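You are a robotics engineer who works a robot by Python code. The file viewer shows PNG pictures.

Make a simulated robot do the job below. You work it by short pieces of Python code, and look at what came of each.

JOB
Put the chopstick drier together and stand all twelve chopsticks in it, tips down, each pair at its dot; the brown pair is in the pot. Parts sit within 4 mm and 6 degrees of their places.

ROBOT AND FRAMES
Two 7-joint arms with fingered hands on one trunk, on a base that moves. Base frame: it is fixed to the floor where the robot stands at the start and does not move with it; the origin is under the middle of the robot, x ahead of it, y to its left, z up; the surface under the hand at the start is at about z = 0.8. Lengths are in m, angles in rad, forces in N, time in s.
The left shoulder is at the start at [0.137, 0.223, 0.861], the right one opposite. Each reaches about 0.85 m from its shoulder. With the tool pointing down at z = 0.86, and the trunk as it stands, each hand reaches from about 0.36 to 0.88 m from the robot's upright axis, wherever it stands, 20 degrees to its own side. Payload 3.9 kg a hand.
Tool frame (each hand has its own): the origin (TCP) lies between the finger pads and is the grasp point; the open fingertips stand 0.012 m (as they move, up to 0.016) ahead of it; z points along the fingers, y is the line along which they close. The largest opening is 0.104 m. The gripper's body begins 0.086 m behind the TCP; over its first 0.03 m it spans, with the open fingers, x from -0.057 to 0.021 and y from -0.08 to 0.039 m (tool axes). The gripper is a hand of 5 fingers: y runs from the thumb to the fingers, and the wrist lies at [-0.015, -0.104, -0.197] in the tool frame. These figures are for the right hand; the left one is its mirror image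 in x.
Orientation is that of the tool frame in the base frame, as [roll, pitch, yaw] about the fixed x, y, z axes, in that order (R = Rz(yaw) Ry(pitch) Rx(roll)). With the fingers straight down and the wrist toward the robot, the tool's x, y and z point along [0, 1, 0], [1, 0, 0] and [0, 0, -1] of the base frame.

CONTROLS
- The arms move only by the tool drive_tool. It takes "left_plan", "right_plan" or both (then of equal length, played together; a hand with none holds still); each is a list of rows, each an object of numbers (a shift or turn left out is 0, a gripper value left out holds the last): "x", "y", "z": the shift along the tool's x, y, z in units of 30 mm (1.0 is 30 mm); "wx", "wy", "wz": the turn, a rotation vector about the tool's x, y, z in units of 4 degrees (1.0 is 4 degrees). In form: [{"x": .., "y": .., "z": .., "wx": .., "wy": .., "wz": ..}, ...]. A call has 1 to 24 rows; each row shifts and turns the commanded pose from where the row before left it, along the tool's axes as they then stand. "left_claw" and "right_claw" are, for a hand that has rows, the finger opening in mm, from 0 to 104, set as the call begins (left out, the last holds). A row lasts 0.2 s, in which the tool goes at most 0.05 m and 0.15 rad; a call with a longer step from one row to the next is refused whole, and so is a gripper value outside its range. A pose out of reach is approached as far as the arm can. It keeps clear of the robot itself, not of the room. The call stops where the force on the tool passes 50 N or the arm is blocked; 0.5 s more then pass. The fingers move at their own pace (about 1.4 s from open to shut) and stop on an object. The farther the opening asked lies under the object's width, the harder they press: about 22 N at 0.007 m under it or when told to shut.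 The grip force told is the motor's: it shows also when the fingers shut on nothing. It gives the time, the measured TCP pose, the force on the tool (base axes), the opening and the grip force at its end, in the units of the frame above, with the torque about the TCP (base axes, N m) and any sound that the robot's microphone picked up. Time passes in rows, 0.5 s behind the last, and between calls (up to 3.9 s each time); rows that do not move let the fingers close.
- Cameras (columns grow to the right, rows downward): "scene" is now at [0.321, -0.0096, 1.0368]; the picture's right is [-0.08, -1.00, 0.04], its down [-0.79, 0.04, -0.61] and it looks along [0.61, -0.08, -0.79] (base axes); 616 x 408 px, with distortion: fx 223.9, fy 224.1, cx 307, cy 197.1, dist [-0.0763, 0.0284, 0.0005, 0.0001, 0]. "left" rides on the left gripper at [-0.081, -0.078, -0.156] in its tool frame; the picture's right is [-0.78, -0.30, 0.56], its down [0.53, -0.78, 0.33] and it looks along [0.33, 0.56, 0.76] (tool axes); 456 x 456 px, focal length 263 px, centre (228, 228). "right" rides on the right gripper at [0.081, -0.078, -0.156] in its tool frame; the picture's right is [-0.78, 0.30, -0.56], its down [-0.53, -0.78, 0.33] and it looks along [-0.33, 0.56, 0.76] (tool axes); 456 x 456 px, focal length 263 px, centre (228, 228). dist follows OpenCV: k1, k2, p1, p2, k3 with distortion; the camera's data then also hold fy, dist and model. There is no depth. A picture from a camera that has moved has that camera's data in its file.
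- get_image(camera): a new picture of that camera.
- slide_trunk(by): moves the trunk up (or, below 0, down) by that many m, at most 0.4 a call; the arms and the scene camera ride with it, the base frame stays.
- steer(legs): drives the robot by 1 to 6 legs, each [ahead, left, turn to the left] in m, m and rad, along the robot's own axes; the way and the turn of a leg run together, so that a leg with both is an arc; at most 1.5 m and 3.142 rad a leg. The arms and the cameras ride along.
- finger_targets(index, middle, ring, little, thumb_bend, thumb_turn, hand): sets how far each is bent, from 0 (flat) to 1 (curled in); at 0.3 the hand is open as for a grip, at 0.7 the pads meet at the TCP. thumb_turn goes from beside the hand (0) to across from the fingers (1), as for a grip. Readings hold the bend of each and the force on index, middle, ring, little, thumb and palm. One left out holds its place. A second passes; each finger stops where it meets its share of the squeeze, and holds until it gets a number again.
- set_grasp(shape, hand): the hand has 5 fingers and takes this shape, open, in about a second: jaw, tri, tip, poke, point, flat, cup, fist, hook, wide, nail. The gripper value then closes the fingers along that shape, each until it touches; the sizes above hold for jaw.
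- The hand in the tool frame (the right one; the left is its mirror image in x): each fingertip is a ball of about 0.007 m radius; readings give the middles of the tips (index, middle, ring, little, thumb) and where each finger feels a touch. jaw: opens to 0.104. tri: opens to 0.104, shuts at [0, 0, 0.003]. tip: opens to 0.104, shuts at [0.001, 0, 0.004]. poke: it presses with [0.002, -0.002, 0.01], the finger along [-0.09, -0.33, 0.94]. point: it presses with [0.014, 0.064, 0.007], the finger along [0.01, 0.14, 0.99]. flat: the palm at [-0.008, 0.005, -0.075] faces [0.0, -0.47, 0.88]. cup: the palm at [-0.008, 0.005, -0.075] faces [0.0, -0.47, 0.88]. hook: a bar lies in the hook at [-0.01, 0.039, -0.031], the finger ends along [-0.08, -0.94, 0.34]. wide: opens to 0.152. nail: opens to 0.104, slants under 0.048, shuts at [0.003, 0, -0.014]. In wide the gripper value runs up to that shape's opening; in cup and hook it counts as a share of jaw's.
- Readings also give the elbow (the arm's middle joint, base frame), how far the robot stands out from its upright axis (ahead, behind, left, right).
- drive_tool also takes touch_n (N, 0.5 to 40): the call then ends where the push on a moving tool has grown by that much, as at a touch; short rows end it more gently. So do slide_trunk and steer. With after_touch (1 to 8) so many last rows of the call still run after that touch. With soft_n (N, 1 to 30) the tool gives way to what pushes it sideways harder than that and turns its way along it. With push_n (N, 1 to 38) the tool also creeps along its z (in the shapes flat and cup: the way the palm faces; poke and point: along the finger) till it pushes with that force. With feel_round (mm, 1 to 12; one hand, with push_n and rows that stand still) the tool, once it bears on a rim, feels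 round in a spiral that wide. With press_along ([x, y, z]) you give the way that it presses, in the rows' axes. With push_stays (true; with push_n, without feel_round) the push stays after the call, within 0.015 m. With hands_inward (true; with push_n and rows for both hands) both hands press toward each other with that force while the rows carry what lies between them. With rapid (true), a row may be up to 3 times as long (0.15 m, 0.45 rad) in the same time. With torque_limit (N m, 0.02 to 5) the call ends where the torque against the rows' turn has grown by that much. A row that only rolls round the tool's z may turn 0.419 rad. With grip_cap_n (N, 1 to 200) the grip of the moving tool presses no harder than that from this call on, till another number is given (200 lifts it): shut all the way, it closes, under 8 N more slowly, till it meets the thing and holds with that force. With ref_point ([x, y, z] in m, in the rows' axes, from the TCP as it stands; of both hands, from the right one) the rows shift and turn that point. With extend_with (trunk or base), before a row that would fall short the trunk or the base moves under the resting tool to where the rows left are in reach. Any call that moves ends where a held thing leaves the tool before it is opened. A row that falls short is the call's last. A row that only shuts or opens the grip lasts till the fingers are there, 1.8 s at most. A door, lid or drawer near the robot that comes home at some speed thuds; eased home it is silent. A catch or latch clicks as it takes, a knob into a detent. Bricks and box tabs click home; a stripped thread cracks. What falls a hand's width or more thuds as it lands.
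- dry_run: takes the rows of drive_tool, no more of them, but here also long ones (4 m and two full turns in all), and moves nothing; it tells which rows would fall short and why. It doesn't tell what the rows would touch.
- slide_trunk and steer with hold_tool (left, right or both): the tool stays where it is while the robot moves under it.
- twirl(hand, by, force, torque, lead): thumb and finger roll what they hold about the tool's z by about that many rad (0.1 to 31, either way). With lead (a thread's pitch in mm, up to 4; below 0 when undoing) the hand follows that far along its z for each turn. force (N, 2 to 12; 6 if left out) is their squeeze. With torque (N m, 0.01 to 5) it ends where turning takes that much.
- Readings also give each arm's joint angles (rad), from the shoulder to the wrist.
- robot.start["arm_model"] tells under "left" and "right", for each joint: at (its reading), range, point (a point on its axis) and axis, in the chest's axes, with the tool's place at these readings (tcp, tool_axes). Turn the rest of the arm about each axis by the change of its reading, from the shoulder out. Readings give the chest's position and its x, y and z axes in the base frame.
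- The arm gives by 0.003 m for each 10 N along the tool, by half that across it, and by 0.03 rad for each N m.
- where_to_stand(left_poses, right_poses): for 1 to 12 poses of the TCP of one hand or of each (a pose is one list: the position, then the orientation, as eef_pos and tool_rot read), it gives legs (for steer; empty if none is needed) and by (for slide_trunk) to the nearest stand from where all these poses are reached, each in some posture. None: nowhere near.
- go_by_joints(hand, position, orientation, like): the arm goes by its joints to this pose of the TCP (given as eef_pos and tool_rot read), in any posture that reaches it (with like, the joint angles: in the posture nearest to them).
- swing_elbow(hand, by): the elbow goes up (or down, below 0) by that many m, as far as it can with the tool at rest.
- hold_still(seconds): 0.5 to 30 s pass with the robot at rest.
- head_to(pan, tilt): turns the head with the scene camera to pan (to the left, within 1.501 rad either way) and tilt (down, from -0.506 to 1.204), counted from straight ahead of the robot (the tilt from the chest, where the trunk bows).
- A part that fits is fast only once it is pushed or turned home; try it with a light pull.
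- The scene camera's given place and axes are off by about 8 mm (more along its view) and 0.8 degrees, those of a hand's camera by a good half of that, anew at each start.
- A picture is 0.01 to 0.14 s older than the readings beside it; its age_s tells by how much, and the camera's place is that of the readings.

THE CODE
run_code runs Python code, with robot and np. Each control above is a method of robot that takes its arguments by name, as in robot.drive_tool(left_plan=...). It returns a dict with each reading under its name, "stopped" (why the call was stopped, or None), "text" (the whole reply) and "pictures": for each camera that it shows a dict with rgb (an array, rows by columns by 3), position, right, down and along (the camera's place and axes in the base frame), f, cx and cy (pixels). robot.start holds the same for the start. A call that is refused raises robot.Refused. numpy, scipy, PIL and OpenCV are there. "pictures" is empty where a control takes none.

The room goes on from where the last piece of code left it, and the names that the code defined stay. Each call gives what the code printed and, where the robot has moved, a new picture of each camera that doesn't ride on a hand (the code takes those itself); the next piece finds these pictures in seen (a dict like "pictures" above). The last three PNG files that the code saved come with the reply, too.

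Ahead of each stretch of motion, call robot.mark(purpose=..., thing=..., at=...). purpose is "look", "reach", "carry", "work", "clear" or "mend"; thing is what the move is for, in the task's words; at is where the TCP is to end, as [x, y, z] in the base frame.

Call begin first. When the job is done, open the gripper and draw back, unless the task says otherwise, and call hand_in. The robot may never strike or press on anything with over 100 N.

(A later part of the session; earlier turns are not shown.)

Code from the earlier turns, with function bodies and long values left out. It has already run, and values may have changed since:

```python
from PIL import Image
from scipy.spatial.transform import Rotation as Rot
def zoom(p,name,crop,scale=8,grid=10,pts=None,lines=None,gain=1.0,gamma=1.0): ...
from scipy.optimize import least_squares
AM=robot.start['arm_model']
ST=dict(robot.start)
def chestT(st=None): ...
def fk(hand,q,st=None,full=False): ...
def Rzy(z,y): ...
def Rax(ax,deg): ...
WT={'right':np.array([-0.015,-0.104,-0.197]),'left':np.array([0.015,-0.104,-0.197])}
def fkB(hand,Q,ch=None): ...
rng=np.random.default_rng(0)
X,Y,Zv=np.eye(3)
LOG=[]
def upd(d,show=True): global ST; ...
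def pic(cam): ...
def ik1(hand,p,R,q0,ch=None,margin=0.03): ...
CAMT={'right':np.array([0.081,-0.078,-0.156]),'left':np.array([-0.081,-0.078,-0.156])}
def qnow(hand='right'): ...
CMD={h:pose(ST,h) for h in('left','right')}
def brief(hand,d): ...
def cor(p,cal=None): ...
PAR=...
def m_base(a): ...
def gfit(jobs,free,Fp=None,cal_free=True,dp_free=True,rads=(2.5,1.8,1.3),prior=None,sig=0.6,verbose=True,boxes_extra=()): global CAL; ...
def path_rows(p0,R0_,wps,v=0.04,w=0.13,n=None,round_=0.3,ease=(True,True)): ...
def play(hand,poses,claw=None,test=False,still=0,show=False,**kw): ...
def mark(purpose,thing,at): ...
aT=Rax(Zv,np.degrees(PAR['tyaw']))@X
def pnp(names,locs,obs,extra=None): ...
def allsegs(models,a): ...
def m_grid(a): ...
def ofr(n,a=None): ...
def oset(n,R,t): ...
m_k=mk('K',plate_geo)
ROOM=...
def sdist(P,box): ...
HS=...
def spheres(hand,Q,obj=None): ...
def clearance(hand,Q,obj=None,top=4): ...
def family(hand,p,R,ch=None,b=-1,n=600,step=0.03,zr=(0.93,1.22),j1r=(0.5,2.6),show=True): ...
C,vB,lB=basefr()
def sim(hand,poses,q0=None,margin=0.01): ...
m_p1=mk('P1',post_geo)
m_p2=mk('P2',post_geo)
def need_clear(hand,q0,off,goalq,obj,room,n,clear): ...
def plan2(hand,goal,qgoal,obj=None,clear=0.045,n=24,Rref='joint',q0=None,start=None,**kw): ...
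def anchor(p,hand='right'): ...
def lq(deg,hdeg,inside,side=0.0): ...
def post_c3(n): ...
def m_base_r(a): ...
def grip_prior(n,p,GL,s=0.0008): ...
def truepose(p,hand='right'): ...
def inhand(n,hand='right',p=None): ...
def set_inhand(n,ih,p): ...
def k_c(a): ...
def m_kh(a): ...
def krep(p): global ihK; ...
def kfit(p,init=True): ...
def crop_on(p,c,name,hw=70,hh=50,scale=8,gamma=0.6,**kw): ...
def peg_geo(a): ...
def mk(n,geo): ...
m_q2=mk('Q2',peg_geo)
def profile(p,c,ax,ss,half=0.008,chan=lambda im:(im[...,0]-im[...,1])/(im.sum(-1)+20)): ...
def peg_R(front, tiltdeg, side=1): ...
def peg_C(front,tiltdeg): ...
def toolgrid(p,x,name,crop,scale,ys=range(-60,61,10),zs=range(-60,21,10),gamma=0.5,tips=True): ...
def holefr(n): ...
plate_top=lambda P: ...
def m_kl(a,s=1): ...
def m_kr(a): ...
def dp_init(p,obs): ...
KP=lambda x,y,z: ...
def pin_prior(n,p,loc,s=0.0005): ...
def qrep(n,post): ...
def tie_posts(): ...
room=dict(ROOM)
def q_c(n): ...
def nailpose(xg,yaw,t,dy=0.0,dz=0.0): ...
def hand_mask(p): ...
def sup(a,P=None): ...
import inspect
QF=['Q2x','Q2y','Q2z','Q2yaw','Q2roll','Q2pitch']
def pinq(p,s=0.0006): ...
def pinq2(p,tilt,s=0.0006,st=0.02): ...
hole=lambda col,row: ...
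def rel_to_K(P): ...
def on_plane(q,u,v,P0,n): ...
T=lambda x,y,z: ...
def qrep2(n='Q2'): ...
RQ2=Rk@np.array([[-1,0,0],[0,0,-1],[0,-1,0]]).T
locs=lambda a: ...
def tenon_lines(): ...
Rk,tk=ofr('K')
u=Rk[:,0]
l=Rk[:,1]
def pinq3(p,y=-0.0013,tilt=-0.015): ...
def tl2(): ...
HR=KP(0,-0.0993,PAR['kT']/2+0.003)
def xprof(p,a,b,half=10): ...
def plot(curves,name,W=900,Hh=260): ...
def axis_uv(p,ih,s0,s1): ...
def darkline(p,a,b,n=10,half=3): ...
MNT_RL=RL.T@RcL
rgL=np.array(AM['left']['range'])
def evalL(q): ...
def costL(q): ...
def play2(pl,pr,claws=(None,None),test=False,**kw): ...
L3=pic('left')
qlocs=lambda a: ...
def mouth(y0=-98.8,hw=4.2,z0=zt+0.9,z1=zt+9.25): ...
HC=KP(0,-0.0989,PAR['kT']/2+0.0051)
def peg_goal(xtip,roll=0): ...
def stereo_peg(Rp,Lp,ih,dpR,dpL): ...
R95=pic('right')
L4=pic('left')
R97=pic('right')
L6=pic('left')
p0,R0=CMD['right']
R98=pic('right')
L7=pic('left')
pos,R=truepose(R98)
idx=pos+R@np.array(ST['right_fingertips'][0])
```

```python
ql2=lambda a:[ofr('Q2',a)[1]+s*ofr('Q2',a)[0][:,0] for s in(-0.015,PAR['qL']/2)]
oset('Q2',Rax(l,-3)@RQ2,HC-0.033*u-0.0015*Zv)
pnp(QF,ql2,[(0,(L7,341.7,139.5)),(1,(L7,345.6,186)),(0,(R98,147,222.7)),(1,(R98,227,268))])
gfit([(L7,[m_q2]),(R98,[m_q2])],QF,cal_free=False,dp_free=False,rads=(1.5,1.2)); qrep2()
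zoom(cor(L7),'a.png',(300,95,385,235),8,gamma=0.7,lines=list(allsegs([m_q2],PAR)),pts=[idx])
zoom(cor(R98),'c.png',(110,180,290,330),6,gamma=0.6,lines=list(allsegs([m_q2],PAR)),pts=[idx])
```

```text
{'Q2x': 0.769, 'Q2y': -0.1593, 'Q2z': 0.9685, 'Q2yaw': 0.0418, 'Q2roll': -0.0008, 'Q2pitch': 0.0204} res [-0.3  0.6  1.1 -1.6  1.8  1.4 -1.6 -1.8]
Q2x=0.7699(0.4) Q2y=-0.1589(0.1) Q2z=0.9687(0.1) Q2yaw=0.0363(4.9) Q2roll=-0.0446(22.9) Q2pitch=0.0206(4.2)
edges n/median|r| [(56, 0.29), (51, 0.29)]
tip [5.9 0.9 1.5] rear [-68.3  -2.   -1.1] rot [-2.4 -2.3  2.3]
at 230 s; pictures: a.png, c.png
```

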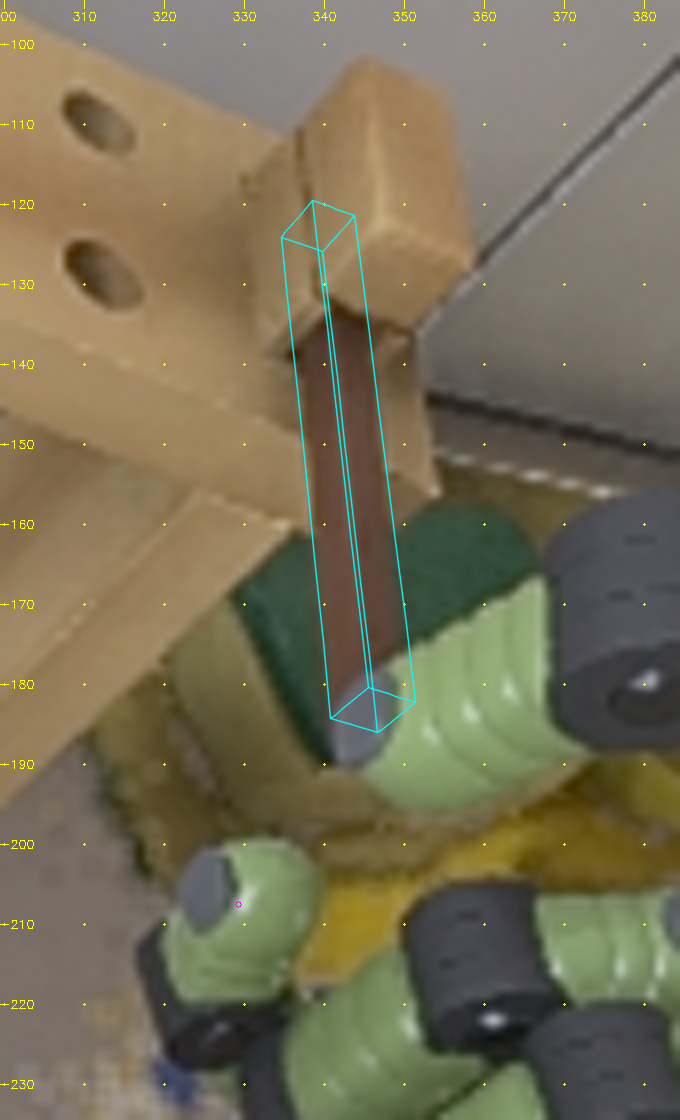

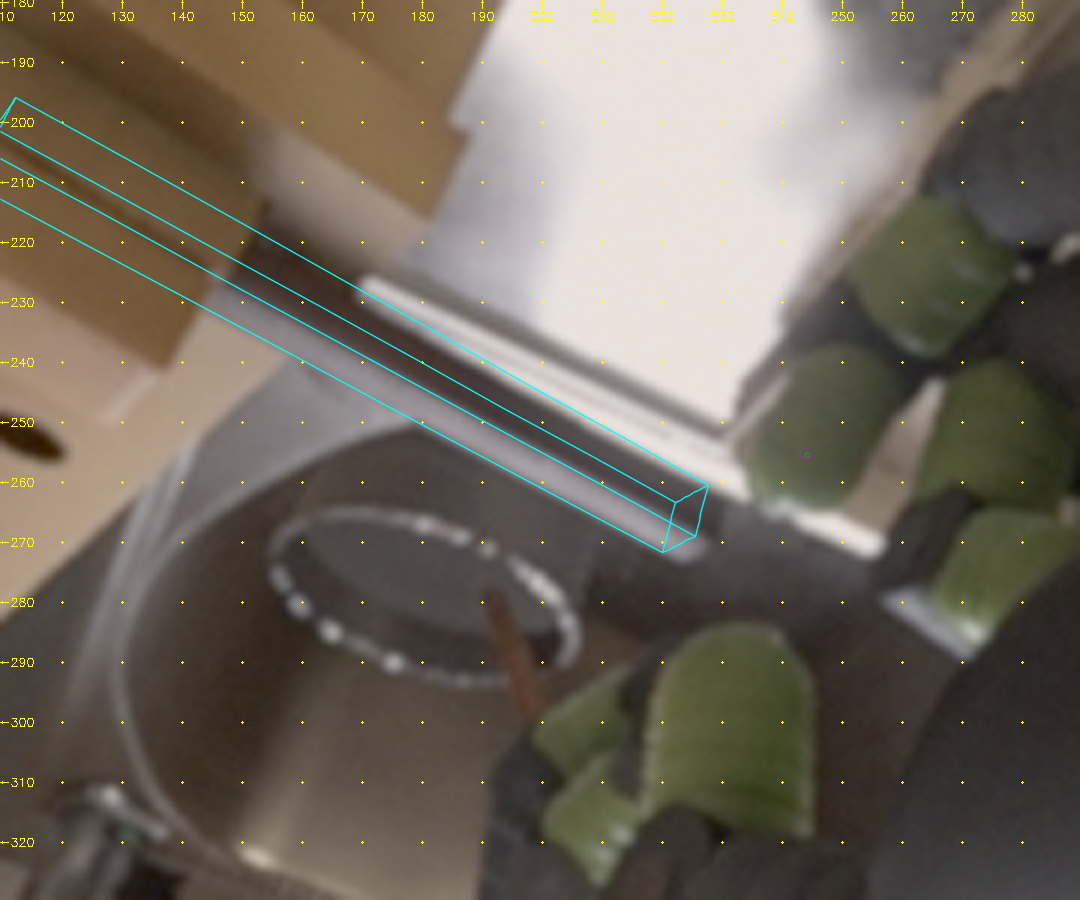

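```python
p0,R0=CMD['right']; i0=np.array([-83.8,0.7,-19.6])
W3=lambda x,y,z:(p0+Rk@(np.array([x,y,z])-i0)*1e-3,R0)
ps_=[W3(-83.8,0,-16),W3(-83.3,-1,-8),W3(-82,-1.5,-2),W3(-78,-1.5,-0.5),W3(-73,-1.4,-0.3),W3(-67,-1.2,0.2),W3(-60,-0.9,0.7),W3(-53,-0.5,1),W3(-47.5,-0.2,1),W3(-44.5,0,1),W3(-43.5,0,1)]
mark('work','second peg',ps_[-1][0])
d=play('right',ps_,touch_n=2.0)
R99=pic('right'); L8=pic('left'); L8['dp']=L7['dp'].copy(); R99['dp']=R95['dp'].copy()
oset('Q2',RQ2,HC-0.001*Zv)
zoom(cor(L8),'a.png',(300,85,385,205),9,gamma=0.7,lines=list(allsegs([m_q2],PAR)))
zoom(cor(R99),'c.png',(90,160,290,330),6,gamma=0.6,lines=list(allsegs([m_q2],PAR)))
```

```text
t 233.4 stopped None pos [ 0.758  -0.144   0.9822] err [ 0.     -0.0009 -0.0005] rot err [ 0.001 -0.002 -0.004] F [0.3, 0.2, 0.1] T [-0.02, -0.01, -0.02] open 0.0166 grip 0.1
   q [1.756, 1.0, -1.361, 0.819, 2.192, -1.503, 1.901] elbow [0.4376, -0.3705, 1.0617] ff [0.1, 0.0, 0.0, 0.1, 0.0, 0.0]
   >> right joints allow a turn about the tool's z of: [0.349, -2.967]
at 233 s; pictures: scene, a.png, c.png
```

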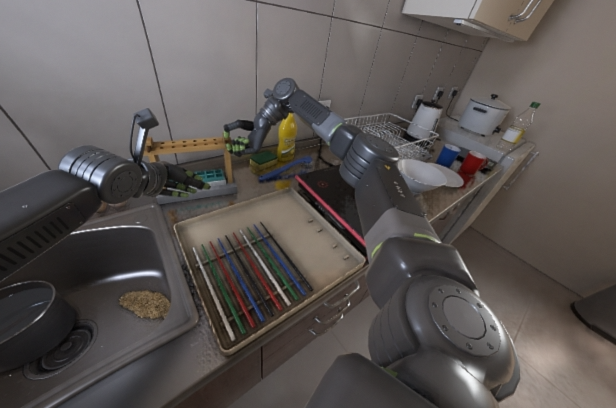

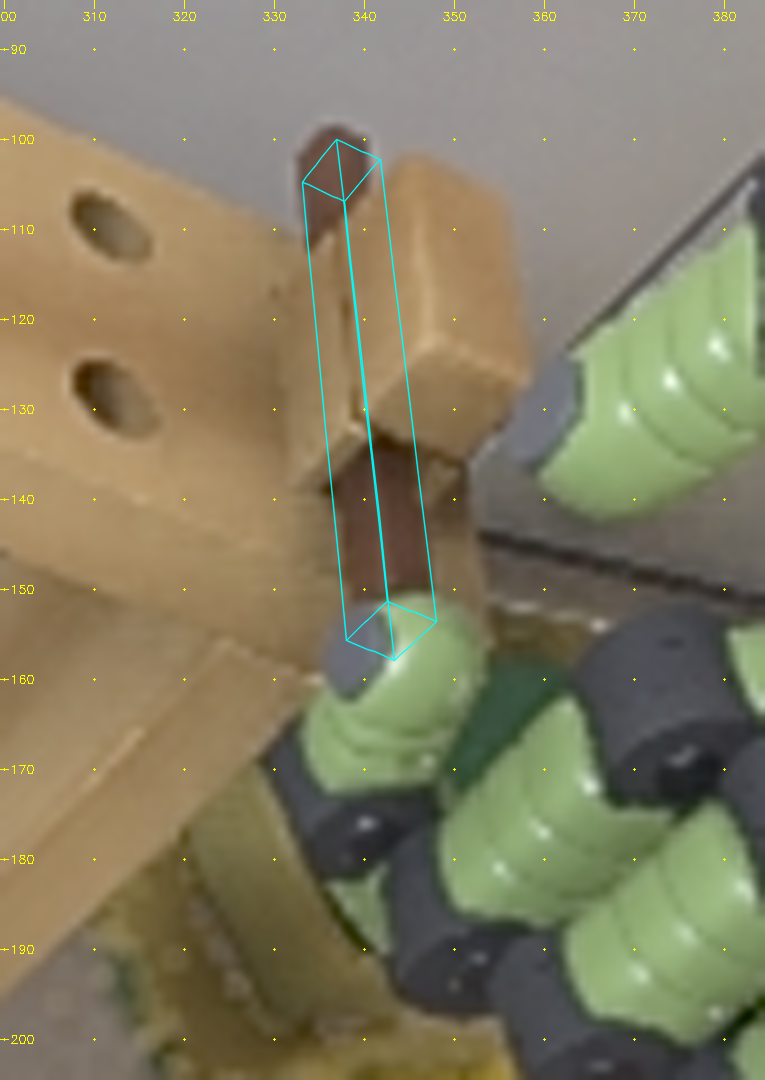

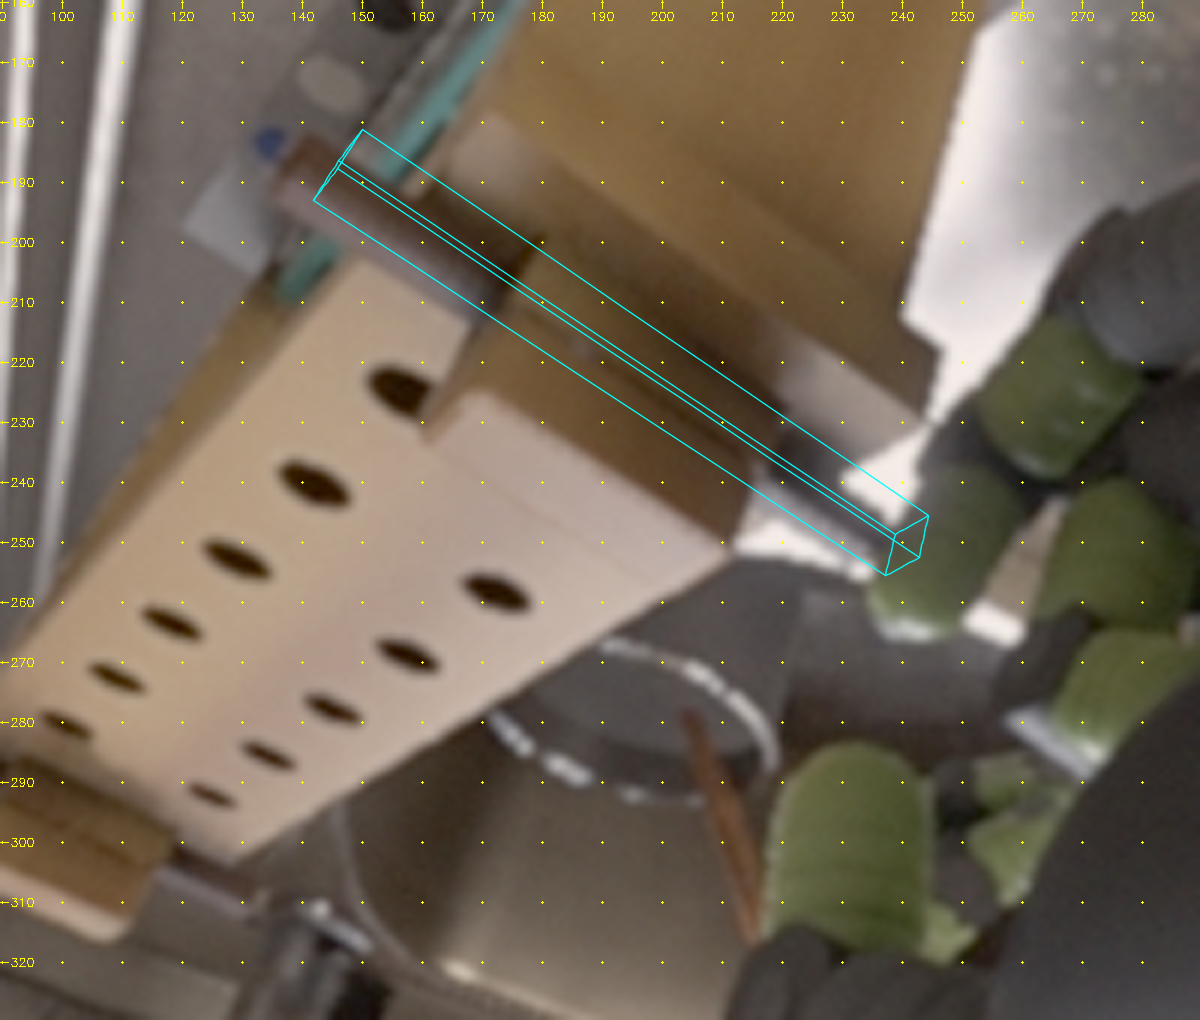

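```python
R99['masks']=R98['masks']; L8['masks']=[L3['masks'][0],[(333,150),(350,148),(356,125),(400,100),(400,240),(315,240),(325,170)]]
dp_init(R99,[(hole(4,1),(142,240.3)),(hole(3,1),(129,252.8)),(hole(4,-1),(172.3,258.5)),(hole(3,-1),(157.6,268.8)),(hole(0,-1),(124.8,292.3)),(KP(-PAR['kW']/2,-PAR['kL']/2,PAR['kT']/2),(244.8,231.5))])
gfit([(L8,[m_k,m_kh,m_base,m_grid,m_p1,m_p2])],[],cal_free=False,dp_free=True,rads=(2.5,1.5,1.2))
gfit([(R99,[m_kr,m_p1,m_base_r])],[],cal_free=False,dp_free=True,rads=(2,1.5))
oset('Q2',RQ2,HC-0.001*Zv+0.0025*u)
gfit([(L8,[m_q2]),(R99,[m_q2])],QF,cal_free=False,dp_free=False,rads=(2,1.5,1.2),prior=lambda a,P:[a['Q2roll']/0.02]); qrep2()
zoom(cor(L8),'a.png',(300,85,385,205),9,gamma=0.7,lines=list(allsegs([m_q2],PAR))+tenon_lines())
zoom(cor(R99),'c.png',(120,165,260,275),8,gamma=0.6,lines=list(allsegs([m_q2],PAR))+tenon_lines())
```

```text
[-2.3017  0.9588 -1.2194  1.4157 -0.5423  3.2091]

edges n/median|r| [(600, 0.28)]
dp [[-1.9, -1.5, 2.5, 1.3, -3.4, -0.3]]

edges n/median|r| [(198, 0.38)]
dp [[-2.9, 1.3, -0.8, -2.5, -0.3, 1.7]]
Q2x=0.8036(0.1) Q2y=-0.1606(0.1) Q2z=0.9696(0.1) Q2yaw=0.0215(4.8) Q2roll=-0.0094(17.0) Q2pitch=-0.0103(4.6)
edges n/median|r| [(43, 0.32), (43, 0.24)]
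tip [39.7  1.2  1.3] rear [-34.6  -0.4   0.5] rot [-0.3 -0.9  1.4]
at 233 s; pictures: a.png, c.png
```

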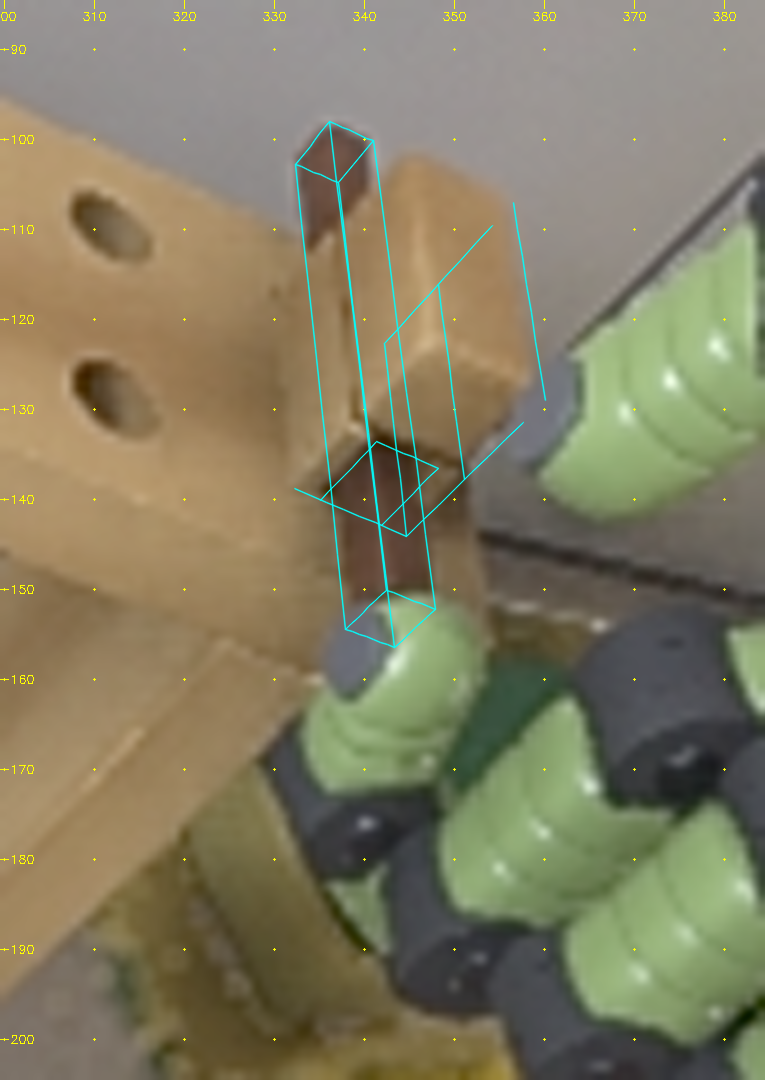

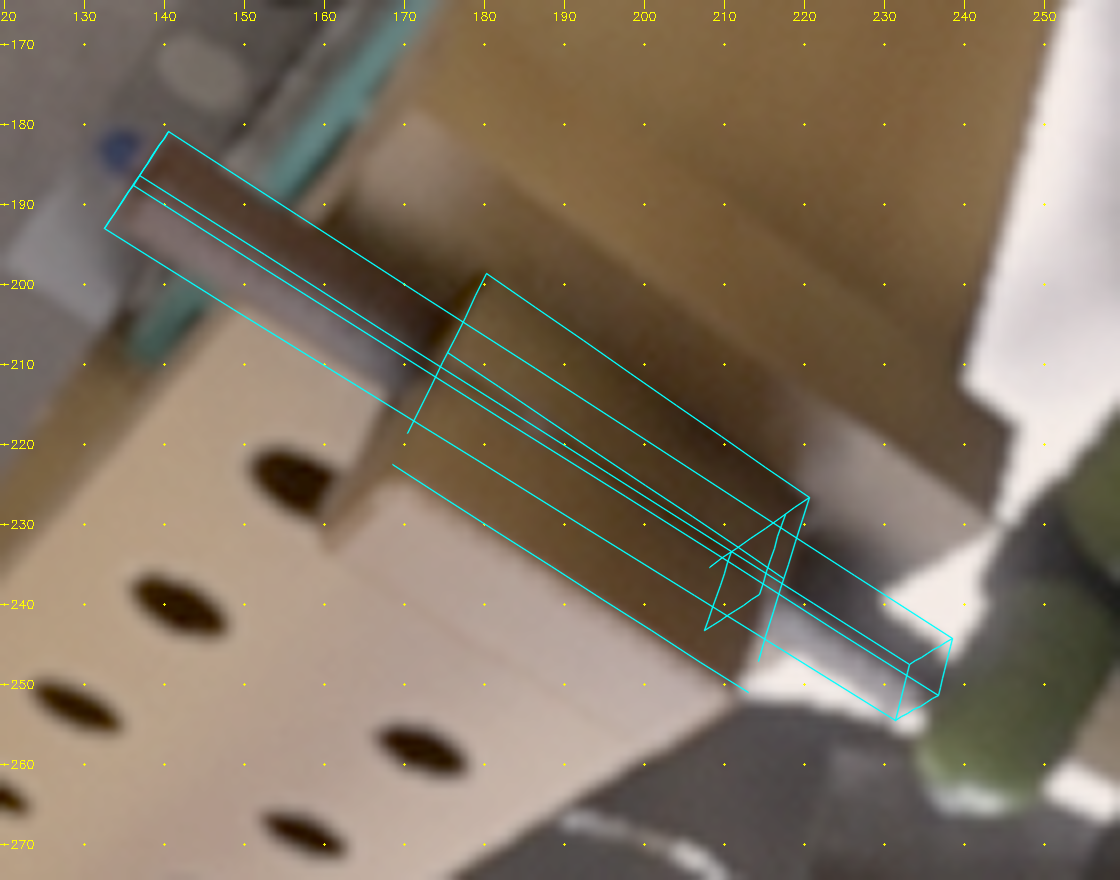

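```python
print(robot.start['chest position'],robot.start['chest axes'],robot.start.get('trunk travel left'))
seenc=set()
for L in LOG:
    c=L.get('chest position')
    if c and tuple(np.round(c,2)) not in seenc: seenc.add(tuple(np.round(c,2))); print(L['time'],c,L['chest axes'],[ (k,v) for k,v in L.items() if 'trunk' in k or 'robot x' in k])
print([ (k,v) for k,v in ST.items() if 'stands' in k or 'trunk' in k or 'head' in k])
print(AM['right']['range'], WT)
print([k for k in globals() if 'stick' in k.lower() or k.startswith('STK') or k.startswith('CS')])
Q=np.array([[1.7,1,-1.4,j,2,-1,2] for j in(0.05,0.3,0.6,1.0,2.0,2.3,2.5)]); pts=fkB('right',Q)[2]; print(np.linalg.norm(pts[:,5]-pts[:,1],axis=1))
```

```text
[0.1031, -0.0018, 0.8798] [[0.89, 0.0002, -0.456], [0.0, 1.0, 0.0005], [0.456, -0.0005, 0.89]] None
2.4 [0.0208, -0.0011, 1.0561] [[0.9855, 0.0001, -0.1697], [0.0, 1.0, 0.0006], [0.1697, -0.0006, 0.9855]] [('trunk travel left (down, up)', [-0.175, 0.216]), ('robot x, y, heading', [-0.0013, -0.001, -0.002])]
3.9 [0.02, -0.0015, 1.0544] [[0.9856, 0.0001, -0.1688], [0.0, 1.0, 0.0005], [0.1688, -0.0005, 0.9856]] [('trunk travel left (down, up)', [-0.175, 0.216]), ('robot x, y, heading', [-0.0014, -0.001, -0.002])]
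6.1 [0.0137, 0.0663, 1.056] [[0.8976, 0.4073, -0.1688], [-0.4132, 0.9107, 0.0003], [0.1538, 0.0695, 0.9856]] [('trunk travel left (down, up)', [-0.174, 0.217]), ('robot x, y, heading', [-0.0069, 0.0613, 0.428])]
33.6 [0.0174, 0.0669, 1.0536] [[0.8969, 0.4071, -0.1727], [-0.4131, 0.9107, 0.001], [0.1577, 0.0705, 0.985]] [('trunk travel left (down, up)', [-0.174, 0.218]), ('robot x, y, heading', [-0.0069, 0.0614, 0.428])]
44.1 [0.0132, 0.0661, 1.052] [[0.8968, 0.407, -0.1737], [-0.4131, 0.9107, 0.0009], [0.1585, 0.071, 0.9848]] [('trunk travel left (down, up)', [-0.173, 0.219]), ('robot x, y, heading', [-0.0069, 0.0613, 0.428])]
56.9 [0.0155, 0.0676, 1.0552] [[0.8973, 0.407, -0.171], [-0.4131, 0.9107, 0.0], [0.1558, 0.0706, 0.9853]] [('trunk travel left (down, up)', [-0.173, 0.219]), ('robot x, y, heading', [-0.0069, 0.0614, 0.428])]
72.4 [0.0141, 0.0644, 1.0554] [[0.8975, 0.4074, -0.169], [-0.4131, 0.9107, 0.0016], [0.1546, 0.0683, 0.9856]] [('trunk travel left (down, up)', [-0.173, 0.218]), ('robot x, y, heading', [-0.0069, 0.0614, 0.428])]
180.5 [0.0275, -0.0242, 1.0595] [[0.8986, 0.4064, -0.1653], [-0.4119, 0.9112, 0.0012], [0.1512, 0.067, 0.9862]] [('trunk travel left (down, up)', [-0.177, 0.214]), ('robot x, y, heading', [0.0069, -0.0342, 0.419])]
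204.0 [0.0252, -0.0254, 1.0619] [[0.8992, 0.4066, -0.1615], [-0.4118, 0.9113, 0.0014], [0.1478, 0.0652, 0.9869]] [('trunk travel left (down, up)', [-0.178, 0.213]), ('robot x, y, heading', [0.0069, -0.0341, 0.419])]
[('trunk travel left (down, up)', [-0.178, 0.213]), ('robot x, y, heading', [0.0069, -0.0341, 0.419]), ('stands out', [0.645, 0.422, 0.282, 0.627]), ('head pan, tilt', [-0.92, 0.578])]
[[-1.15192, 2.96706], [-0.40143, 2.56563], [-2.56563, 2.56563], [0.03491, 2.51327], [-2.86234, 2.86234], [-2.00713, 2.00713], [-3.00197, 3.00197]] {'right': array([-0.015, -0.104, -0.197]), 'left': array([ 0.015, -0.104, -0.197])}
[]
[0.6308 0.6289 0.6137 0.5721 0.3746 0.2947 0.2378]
at 233 s; pictures: none, as the robot has not moved
```

```python
def chest_at(b,base=(0.0069,-0.0341,0.419)):
    lean=np.radians(max(0,9.4-110*b)); x=0.29*np.sin(lean)-0.028; z=1.061+b+0.29*(np.cos(lean)-np.cos(np.radians(9.4)))
    Rz_=Rax(Zv,np.degrees(base[2])); return Rz_@Rax(Y,np.degrees(lean)),np.array([base[0],base[1],0])+Rz_@np.array([x,0,z])
print(chest_at(0),chestT())
TH0=np.array([0.3195,-0.0495,0.8185]);TH9=np.array([0.3455,-0.228,0.8185])
def pickR(al,yaw=0):
    a=Rax(Zv,yaw)@aT; z=np.sin(np.radians(al))*a-np.cos(np.radians(al))*Zv; return Rzy(z,np.cross(Zv,a))
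def placeR(al,psi):
    a=Rax(Zv,psi)@vB; z=np.cos(np.radians(al))*a-np.sin(np.radians(al))*Zv; return Rzy(z,-np.cross(Zv,a))
for b in(0.1,0.2):
    ch=chest_at(b); print('== trunk',b,'shoulder',(ch[0]@np.array(AM['right']['point'][1])+ch[1]).round(3))
    for nm,P in(('pick0',TH0),('pick9',TH9)):
        for al in(0,22):
            print('  ',nm,al,'wrist',(P+0.012*aT+pickR(al)@WT['right']).round(2)); Q,E=family('right',P+0.012*aT,pickR(al),ch,b=-1,step=0.08,zr=(0.9,1.4),j1r=(-1,2.9))
```

```text
(array([[ 0.9012, -0.4068,  0.1492],
       [ 0.4014,  0.9135,  0.0664],
       [-0.1633,  0.    ,  0.9866]]), array([ 0.0246, -0.0262,  1.061 ])) (array([[ 0.8989, -0.4118,  0.1498],
       [ 0.4067,  0.9113,  0.0646],
       [-0.1631,  0.0029,  0.9866]]), array([ 0.0282, -0.025 ,  1.0614]))
== trunk 0.1 shoulder [ 0.106 -0.234  1.165]
   pick0 0 wrist [ 0.36 -0.15  1.02]
       [ 0.08  0.64 -0.3   2.25  1.07 -1.47 -0.56] [ 0.22 -0.39  0.9 ]
       [ 0.33  0.96 -0.7   2.25  1.18 -1.11 -0.38] [ 0.28 -0.44  0.98]
       [ 0.91  1.13 -1.39  2.25  1.22 -0.78 -0.23] [ 0.34 -0.45  1.07]
       [ 1.58  1.06 -2.18  2.25  1.19 -0.47 -0.02] [ 0.38 -0.42  1.16]
   pick0 22 wrist [ 0.29 -0.16  1.01]
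       [-0.14  0.66 -0.34  2.45  0.66 -1.24 -0.65] [ 0.17 -0.42  0.9 ]
       [ 0.18  1.01 -0.77  2.45  0.6  -0.98 -0.26] [ 0.26 -0.46  0.98]
       [ 0.84  1.16 -1.52  2.45  0.43 -0.8   0.14] [ 0.33 -0.45  1.07]
       [ 1.54  1.04 -2.31  2.45  0.15 -0.7   0.65] [ 0.38 -0.41  1.15]
   pick9 0 wrist [ 0.39 -0.33  1.02]
       [-0.31  0.59  0.45  2.16  1.36 -1.74 -1.09] [ 0.13 -0.43  0.9 ]
       [-0.51  0.94  0.36  2.16  1.54 -1.34 -1.04] [ 0.15 -0.51  0.99]
       [-0.87  1.31  0.44  2.16  1.75 -0.92 -1.08] [ 0.19 -0.54  1.1 ]
       [ 0.52  1.67 -1.15  2.16  2.   -0.61 -1.22] [ 0.24 -0.53  1.18]
       [-0.51  1.97 -0.36  2.16  2.73 -0.33 -1.83] [ 0.3  -0.48  1.26]
   pick9 22 wrist [ 0.31 -0.34  1.01]
       [-0.53  0.41  0.59  2.35  1.24 -1.49 -1.42] [ 0.04 -0.42  0.9 ]
       [-0.77  0.73  0.53  2.35  1.34 -1.11 -1.3 ] [ 0.06 -0.5   0.98]
       [ 1.96  2.02 -2.52  2.35  1.42 -0.62 -1.18] [ 0.12 -0.55  1.1 ]
       [ 1.11  1.8  -1.89  2.35  1.42 -0.26 -1.05] [ 0.19 -0.55  1.18]
       [-0.35  1.96 -0.69  2.35 -1.4  -0.2   1.92] [ 0.28 -0.49  1.26]
== trunk 0.2 shoulder [ 0.106 -0.234  1.265]
   pick0 0 wrist [ 0.36 -0.15  1.02]
       [-0.14  0.04  0.06  2.03  0.68 -1.69 -1.19] [ 0.09 -0.26  0.94]
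       [ 0.05  0.75 -0.57  2.03  1.03 -1.08 -0.67] [ 0.22 -0.42  1.02]
       [ 0.53  1.   -1.21  2.03  1.1  -0.71 -0.41] [ 0.31 -0.43  1.1 ]
       [ 1.2   0.98 -2.04  2.03  0.98 -0.37 -0.03] [ 0.38 -0.4   1.18]
   pick0 22 wrist [ 0.29 -0.16  1.01]
       [-0.38 -0.01  0.02  2.19  0.56 -1.32 -1.45] [ 0.01 -0.27  0.95]
       [-0.08  0.83 -0.68  2.19  0.5  -0.8  -0.52] [ 0.2  -0.45  1.03]
       [ 0.65  1.05 -1.58  2.19  0.14 -0.63  0.23] [ 0.32 -0.44  1.12]
       [ 1.35  0.85 -2.43  2.19 -0.3  -0.67  1.03] [ 0.4  -0.36  1.2 ]
   pick9 0 wrist [ 0.39 -0.33  1.02]
       [-0.16  0.13  0.59  1.95  0.89 -1.96 -1.57] [ 0.09 -0.3   0.94]
       [-0.42  0.67  0.23  1.95  1.32 -1.38 -1.28] [ 0.11 -0.46  1.02]
       [-0.47  1.12 -0.08  1.95  1.59 -0.91 -1.22] [ 0.18 -0.52  1.13]
       [ 0.13  1.44 -0.93  1.95  1.89 -0.53 -1.32] [ 0.26 -0.52  1.21]
   pick9 22 wrist [ 0.31 -0.34  1.01]
       [-0.18 -0.19  0.85  2.11  0.79 -1.86 -2.06] [ 0.05 -0.21  0.94]
       [-0.65  0.5   0.35  2.11  1.21 -1.1  -1.59] [ 0.03 -0.45  1.03]
       [-0.79  0.9   0.17  2.11  1.32 -0.67 -1.42] [ 0.1  -0.52  1.11]
       [-0.83  1.33 -0.07  2.11  1.29 -0.23 -1.14] [ 0.19 -0.54  1.2 ]
at 233 s; pictures: none, as the robot has not moved
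```

```python
for b in(0.2,):
    ch=chest_at(b)
    for col,row_ in((0,1),(5,-1)):
        for psi in(30,60,90):
            for zz in(1.21,1.073):
                P=hole(col,row_).copy(); P[2]=zz; R=placeR(22,psi)
                print('  col',col,'psi',psi,'z',zz,'wrist',(P+R@WT['right']).round(2)); Q,E=family('right',P,R,ch,b=-1,step=0.1,zr=(0.95,1.35),j1r=(-1,2.9),n=300)
```

```text
col 0 psi 30 z 1.21 wrist [0.61 0.02 1.27]
       [ 1.08 -0.03 -0.04  1.04 -0.76 -1.1   2.02] [ 0.37 -0.1   1.13]
       [ 1.43  0.43 -1.27  1.04  0.13 -1.29  2.65] [ 0.43 -0.22  1.23]
  col 0 psi 30 z 1.073 wrist [0.61 0.02 1.13]
       [ 0.9  -0.01 -0.09  0.92 -0.88 -0.91  2.3 ] [ 0.35 -0.12  1.08]
       [ 1.29  0.39 -1.46  0.92  0.06 -1.16  2.94] [ 0.42 -0.21  1.18]
       [ 1.68  0.24 -2.46  0.92  0.71 -1.   -2.89] [ 0.43 -0.16  1.28]
  col 0 psi 60 z 1.21 wrist [ 0.64 -0.09  1.27]
       [ 1.01  0.15  0.04  1.16  0.04 -0.92  1.35] [ 0.39 -0.16  1.11]
       [ 1.37  0.68 -1.18  1.16  0.46 -0.74  2.23] [ 0.42 -0.3   1.22]
       [ 1.83  0.66 -2.05  1.16  0.57 -0.55  2.8 ] [ 0.42 -0.3   1.33]
  col 0 psi 60 z 1.073 wrist [ 0.64 -0.09  1.13]
       [ 0.82  0.14  0.05  1.06  0.03 -0.62  1.36] [ 0.35 -0.17  1.06]
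       [ 1.25  0.65 -1.4   1.06  0.13 -0.55  2.69] [ 0.42 -0.29  1.18]
       [ 1.68  0.53 -2.36  1.06  0.09 -0.5  -2.76] [ 0.43 -0.26  1.28]
  col 0 psi 90 z 1.21 wrist [ 0.71 -0.17  1.27]
       [ 1.22  0.33  0.02  0.7   0.93 -0.94  0.53] [ 0.42 -0.21  1.18]
       [ 1.64  0.65 -1.75  0.7   2.61 -0.43  0.37] [ 0.43 -0.29  1.28]
  col 0 psi 90 z 1.073 wrist [ 0.71 -0.17  1.13]
       [ 1.09  0.31  0.04  0.5   1.16 -0.76  0.18] [ 0.41 -0.21  1.14]
       [ 1.53  0.48 -2.41  0.5  -2.25 -0.49 -0.53] [ 0.43 -0.24  1.24]
  col 5 psi 30 z 1.21 wrist [ 0.57 -0.12  1.27]
       [ 0.84  0.21  0.03  1.53 -0.44 -1.24  1.76] [ 0.36 -0.19  1.07]
       [ 1.1   0.78 -0.82  1.53  0.05 -1.37  2.43] [ 0.4  -0.34  1.17]
       [ 1.67  0.9  -1.7   1.53  0.37 -1.28  2.87] [ 0.4  -0.37  1.28]
  col 5 psi 30 z 1.073 wrist [ 0.57 -0.12  1.13]
       [ 0.6   0.12  0.12  1.44 -0.58 -0.93  1.9 ] [ 0.31 -0.19  1.01]
       [ 0.85  0.74 -0.84  1.44 -0.16 -1.2   2.65] [ 0.37 -0.34  1.11]
       [ 1.66  0.78 -2.15  1.44  0.28 -1.16 -2.95] [ 0.42 -0.33  1.28]
  col 5 psi 60 z 1.21 wrist [ 0.6  -0.23  1.27]
       [ 0.82  0.32  0.25  1.49  0.3  -1.12  1.14] [ 0.37 -0.24  1.07]
       [ 1.07  1.02 -0.82  1.49  0.6  -0.75  2.02] [ 0.37 -0.41  1.19]
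       [ 1.75  1.11 -1.82  1.49  0.56 -0.55  2.53] [ 0.37 -0.43  1.29]
  col 5 psi 60 z 1.073 wrist [ 0.6  -0.23  1.13]
       [ 0.58  0.3   0.26  1.4   0.37 -0.79  1.09] [ 0.32 -0.25  1.01]
       [ 0.76  0.93 -0.73  1.4   0.29 -0.53  2.2 ] [ 0.35 -0.4   1.13]
       [ 1.63  1.01 -2.1   1.4  -0.12 -0.48 -2.95] [ 0.39 -0.4   1.27]
  col 5 psi 90 z 1.21 wrist [ 0.67 -0.31  1.27]
       [ 1.    0.6   0.08  1.02  1.14 -1.13  0.57] [ 0.4  -0.31  1.14]
       [ 1.39  1.03 -1.22  1.02  2.16 -0.59  0.52] [ 0.38 -0.41  1.24]
       [ 2.01  0.93 -2.43  1.02 -2.81 -0.46 -0.22] [ 0.39 -0.39  1.34]
  col 5 psi 90 z 1.073 wrist [ 0.67 -0.31  1.13]
       [ 0.82  0.45  0.31  0.9   1.11 -1.06  0.25] [ 0.37 -0.28  1.08]
       [ 1.16  0.96 -1.27  0.9   2.66 -0.47 -0.02] [ 0.38 -0.39  1.19]
at 233 s; pictures: none, as the robot has not moved
```

```python
ROOM['pegR']=(ROOM['pegL'][0],HC+0.0025*u,np.array([0.037,0.003,0.003])); room['pegR']=ROOM['pegR']
ch2=chest_at(0.2)
def spheresC(hand,Q,ch,obj=None):
    p,Rt,pts,_=fkB(hand,Q,ch); S=[]
    for f in(0.5,0.75,1.0): S.append(np.concatenate([pts[:,1]+f*(pts[:,3]-pts[:,1]),np.full((len(Q),1),0.062)],1))
    for f in(0.25,0.5,0.75,1.0): S.append(np.concatenate([pts[:,3]+f*(pts[:,5]-pts[:,3]),np.full((len(Q),1),0.05)],1))
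    for i,h in enumerate(HS):
        c=np.array(h[:3])*([-1,1,1] if hand=='left' else 1); S.append(np.concatenate([p+Rt@c,np.full((len(Q),1),h[3])],1))
    return np.stack(S,1),p,Rt
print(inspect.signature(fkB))
QR=[]
for zz in(1.21,1.073):
    P=hole(0,-1).copy(); P[2]=zz; QR.append(ik1('right',P,placeR(22,55),[1.1,0.3,-0.4,1.16,0.1,-0.9,1.7],ch2)[0])
QR.append(ik1('right',TH0+[0.15,0,0.2],pickR(22),[0.3,0.9,-0.9,2.15,0.4,-0.7,-0.3],ch2)[0])
SRr=spheresC('right',np.array(QR),ch2)[0].reshape(-1,4)
qL1=qnow('left'); tg=KP(0,0,0)
def evalL2(q):
    S,p,R=spheresC('left',q[None],ch2); S=S[0];p=p[0];R=R[0]; c=p+R@CAMT['left']; v=(R@MNT_RL).T@(tg-c); uv=228+263*v[:2]/v[2]
    D=min((sdist(S[:,:3],b)-S[:,3]).min() for b in ROOM.values())
    D2=(np.linalg.norm(S[:,None,:3]-SRr[None,:,:3],axis=2)-S[:,None,3]-SRr[None,:,3]).min()
    return p,R,c,uv,D,D2,Rk.T@(c-tg),S
def costL2(q):
    p,R,c,uv,D,D2,dv,S=evalL2(q); dist=np.linalg.norm(dv); n=dv/dist
    return np.concatenate([0.12*(q-qL1),[5*max(dist-0.3,0),(uv[0]-320)/100,(uv[1]-130)/100,40*max(0.08-D,0),40*max(0.08-D2,0),5*max(0.55-n[1],0),5*max(0.5-n[2],0),40*max(0.09-(S[:,1]-S[:,3]).min(),0)],10*np.maximum(0.2-(q-rgL[:,0]),0),10*np.maximum(0.2-(rgL[:,1]-q),0),[10*max(0.55-q[3],0)]])
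res=[]
for k in range(8):
    q0=np.clip(qL1+rng.normal(0,0.5,7)*(k>0),rgL[:,0]+.1,rgL[:,1]-.1)
    s=least_squares(costL2,q0,max_nfev=80); res.append((s.cost,s.x))
res.sort(key=lambda a:a[0])
for cst,q in res[:3]:
    p,R,c,uv,D,D2,dv,S=evalL2(q); print(round(cst,2),q.round(2),'tcp',p.round(2),'z',R[:,2].round(2),'cam',c.round(2),uv.round(),round(D,3),round(D2,3),dv.round(3),'elbow',S[2,:3].round(2))
pLp,RLp=evalL2(res[0][1])[:2]
print(ik1('left',pLp,RLp,res[0][1])[:2])
```

```text
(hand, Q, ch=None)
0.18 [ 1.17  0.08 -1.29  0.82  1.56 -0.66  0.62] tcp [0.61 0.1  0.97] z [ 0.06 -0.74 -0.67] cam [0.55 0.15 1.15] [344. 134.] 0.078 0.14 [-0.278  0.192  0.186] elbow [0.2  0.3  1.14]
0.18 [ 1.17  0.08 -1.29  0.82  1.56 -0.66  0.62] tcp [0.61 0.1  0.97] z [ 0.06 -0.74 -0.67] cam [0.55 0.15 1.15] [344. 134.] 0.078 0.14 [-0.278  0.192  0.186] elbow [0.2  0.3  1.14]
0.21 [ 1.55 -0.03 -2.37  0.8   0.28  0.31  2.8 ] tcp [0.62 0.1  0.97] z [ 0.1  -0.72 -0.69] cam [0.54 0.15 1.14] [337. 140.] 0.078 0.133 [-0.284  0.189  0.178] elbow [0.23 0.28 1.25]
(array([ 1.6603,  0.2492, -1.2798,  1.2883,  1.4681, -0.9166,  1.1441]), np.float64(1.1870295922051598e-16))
at 233 s; pictures: none, as the robot has not moved
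```

```python
qh=ik1('right',TH0+0.012*aT+0.06*Zv,pickR(22),[0.3,0.9,-0.9,2.15,0.4,-0.7,-0.3],ch2)[0]; print(qh.round(2))
anchor(R99); p0,R0=CMD['right']; CMD['right']=(ps_[-1][0],ps_[-1][1]); p0,R0=CMD['right']
back=[(p0-s*1e-3*u,R0) for s in(4,14,30)]
Qb,_=sim('right',back)
for fr in(0.5,0.6,0.7,0.8):
    qm=Qb[-1]+fr*(qh-Qb[-1]); pm,Rm=fk('right',qm); print(fr,pm.round(2),Rm.round(2).T.tolist(),np.degrees(np.linalg.norm(Rot.from_matrix(Rm@R0.T).as_rotvec())).round(),np.degrees(np.linalg.norm(Rot.from_matrix(Rm@pickR(22).T).as_rotvec())).round())
qm=Qb[-1]+0.72*(qh-Qb[-1]); Rm=fk('right',qm)[1]; W1=np.array([0.50,-0.12,0.93])
q1,e,_=ik1('right',W1,Rm,qm); print(q1.round(2),e, ik1('right',W1,Rm,qm,ch2)[0].round(2))
psR=back+plan2('right',(W1,Rm),q1,None,clear=0.05,n=21,q0=Qb[-1],start=back[-1],c1=np.array([-0.08,0,0.0]))
psL=path_rows(*CMD['left'],[(pLp,RLp)],n=12); psL+=[psL[-1]]*12
QRs,_=sim('right',psR); QLs,_=sim('left',psL)
A=spheres('right',QRs)[0];B=spheres('left',QLs)[0]
print((np.linalg.norm(A[:,:,None,:3]-B[:,None,:,:3],axis=3)-A[:,:,None,3]-B[:,None,:,3]).min((1,2)).round(2), clearance('left',QLs))
play2(psL,psR,test=True)
```

```text
[ 0.21  1.02 -0.92  2.36  0.49 -0.85 -0.21]
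0.5 [ 0.52 -0.1   0.66] [[-0.08, 0.96, 0.26], [0.79, 0.22, -0.56], [-0.6, 0.16, -0.78]] 101.0 105.0
0.6 [ 0.48 -0.1   0.63] [[-0.44, 0.87, 0.23], [0.73, 0.49, -0.47], [-0.52, -0.03, -0.85]] 122.0 85.0
0.7 [ 0.43 -0.09  0.61] [[-0.73, 0.66, 0.18], [0.58, 0.73, -0.36], [-0.37, -0.16, -0.92]] 142.0 65.0
0.8 [ 0.39 -0.08  0.6 ] [[-0.92, 0.38, 0.09], [0.35, 0.9, -0.24], [-0.18, -0.19, -0.97]] 161.0 45.0
[ 1.29  1.12 -0.71  1.98  1.64 -1.73  0.34] 1.2593240430636315e-16 [ 0.86  1.04 -1.01  1.75  1.36 -1.24  0.13]
cost 0.65 {'err': 0.0, 'margin': 0.404, 'dp': 0.021, 'dw': 0.133, 'dq': 0.117, 'length': 0.235, 'turn': 2.567, 'clear': 0.034} q end [ 1.7   1.23 -1.23  1.98  1.76 -1.53  0.31] x [-0.14  0.01 -0.03  0.01 -0.    0.01  0.17  0.09 -0.    0.11]
   tcp [[0.72, -0.14, 0.98], [0.64, -0.13, 0.96], [0.58, -0.13, 0.95], [0.54, -0.13, 0.94], [0.51, -0.12, 0.93], [0.5, -0.12, 0.93]] elbow z [1.05 1.05 1.04 1.04 1.05 1.05 1.06] [(0.034, 'pegR', 'hand1', 0), (0.037, 'plate', 'hand1', 0), (0.039, 'postR', 'hand1', 0)]
[0.11 0.11 0.12 0.12 0.13 0.13 0.15 0.16 0.17 0.19 0.2  0.2  0.2  0.21 0.2  0.2  0.2  0.19 0.18 0.17 0.17 0.16 0.16 0.16] [(0.078, 'spout', 'fore1.00', 12), (0.081, 'counter', 'hand3', 0), (0.092, 'pegL', 'hand4', 0), (0.097, 'arc', 'fore1.00', 12)]
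every row is in reach
left fingertips at the last pose, as now bent (base frame): [[0.633, 0.102, 0.97], [0.628, 0.113, 0.958], [0.624, 0.126, 0.949], [0.621, 0.146, 0.945], [0.587, 0.097, 0.974]]
right fingertips at the last pose, as now bent (base frame): [[0.51, -0.104, 0.939], [0.52, -0.12, 0.974], [0.534, -0.131, 0.98], [0.545, -0.138, 0.984], [0.494, -0.127, 0.95]]
at 233 s; pictures: scene
```

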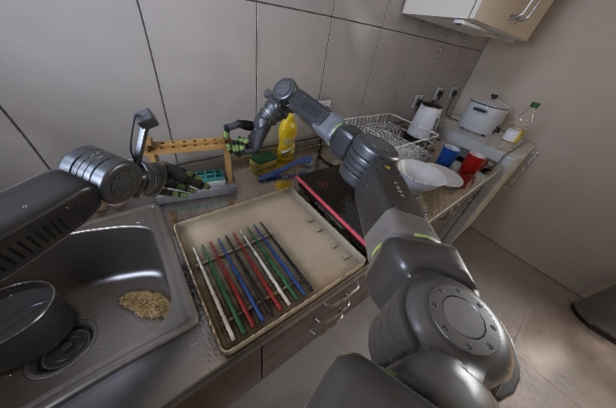

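```python
mark('clear','second peg',W1)
d=play2(psL,psR)
mark('reach','white chopstick',TH0+0.012*aT)
d=robot.slide_trunk(by=0.2,hold_tool='both'); upd(d,False); brief('right',d); brief('left',d)
print(ST['chest position'],ST['chest axes'],ST['trunk travel left (down, up)'])
```

```text
t 238.7 stopped None pos [0.6096 0.1042 0.9722] err [-0.0008  0.0004  0.0019] rot err [-0.003  0.006  0.003] F [-0.2, -0.1, -0.1] T [0.0, -0.01, 0.0] open 0.0297 grip 0.2
   q [1.721, 0.265, -1.381, 1.299, 1.539, -0.853, 1.168] elbow [0.2295, 0.3876, 1.0589] ff [0.1, 0.0, 0.0, 0.0, 0.0, 0.0]
   >> left joints allow a turn about the tool's z of: [1.571, -1.222]
   >> right joints allow a turn about the tool's z of: [2.793, -2.269]
t 238.7 stopped None pos [ 0.4983 -0.1188  0.9289] err [-0.0017  0.0012 -0.0011] rot err [-0.003  0.001 -0.006] F [0.3, -0.2, -0.9] T [-0.05, -0.01, -0.01] open 0.0166 grip 0.1
   q [1.7, 1.234, -1.234, 1.983, 1.754, -1.527, 0.323] elbow [0.3897, -0.4359, 1.0597] ff [0.0, 0.1, 0.1, 0.0, 0.0, 0.1]
   >> left joints allow a turn about the tool's z of: [1.571, -1.222]
   >> right joints allow a turn about the tool's z of: [2.793, -2.269]
t 242.2 stopped None pos [ 0.4981 -0.119   0.9294] err [-0.0019  0.001  -0.0006] rot err [-0.005  0.004 -0.006] F [-0.3, -0.7, 0.4] T [-0.03, -0.03, 0.02] open 0.0166 grip 0.1
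   q [1.281, 1.122, -1.564, 1.782, 1.501, -1.03, 0.19] elbow [0.3661, -0.4274, 1.2155] ff [0.0, 0.0, 0.0, 0.0, 0.1, 0.0]
t 242.2 stopped None pos [0.6092 0.1032 0.9716] err [-0.0012 -0.0006  0.0013] rot err [-0.003  0.006  0.003] F [-0.2, -0.4, -0.2] T [0.02, -0.02, -0.04] open 0.0297 grip 0.1
   q [1.229, 0.112, -1.415, 0.887, 1.628, -0.604, 0.693] elbow [0.2035, 0.32, 1.1577] ff [0.0, 0.0, 0.0, 0.1, 0.0, 0.1]
[-0.0158, -0.0446, 1.2631] [[0.9112, 0.4119, -0.0033], [-0.4119, 0.9112, 0.0017], [0.0037, -0.0002, 1.0]] [-0.378, 0.013]
at 242 s; pictures: scene
```

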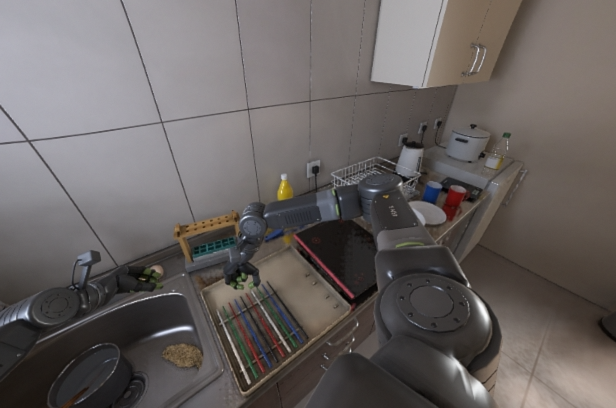

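```python
d=robot.set_grasp(shape='tip',hand='right'); upd(d,False); brief('right',d); print(ST['right_fingertips'])
R100=pic('right'); L9=pic('left'); S100=pic('scene')
Image.fromarray(R100['rgb']).resize((912,912),Image.BICUBIC).save('a.png')
Image.fromarray(L9['rgb']).resize((912,912),Image.BICUBIC).save('b.png')
zoom(cor(S100),'c.png',(160,200,350,400),5,gamma=0.8,grid=20)
```

```text
t 243.1 stopped None pos [ 0.5003 -0.12    0.9307] err [0.0003 0.     0.0007] rot err [-0.005  0.003 -0.005] F [0.0, 0.8, 0.5] T [0.01, 0.01, 0.0] open 0.0887 grip 0.1
   q [1.283, 1.124, -1.562, 1.784, 1.501, -1.031, 0.19] elbow [0.3661, -0.4274, 1.2155] ff [0.0, 0.0, 0.0, 0.0, 0.0, 0.0]
[[-0.0003, 0.056, 0.0031], [-0.0091, -0.0043, -0.0472], [-0.0246, -0.0062, -0.0559], [-0.0368, -0.0079, -0.0617], [0.0002, -0.0578, 0.0022]]
at 245 s; pictures: scene, a.png, b.png, c.png
```

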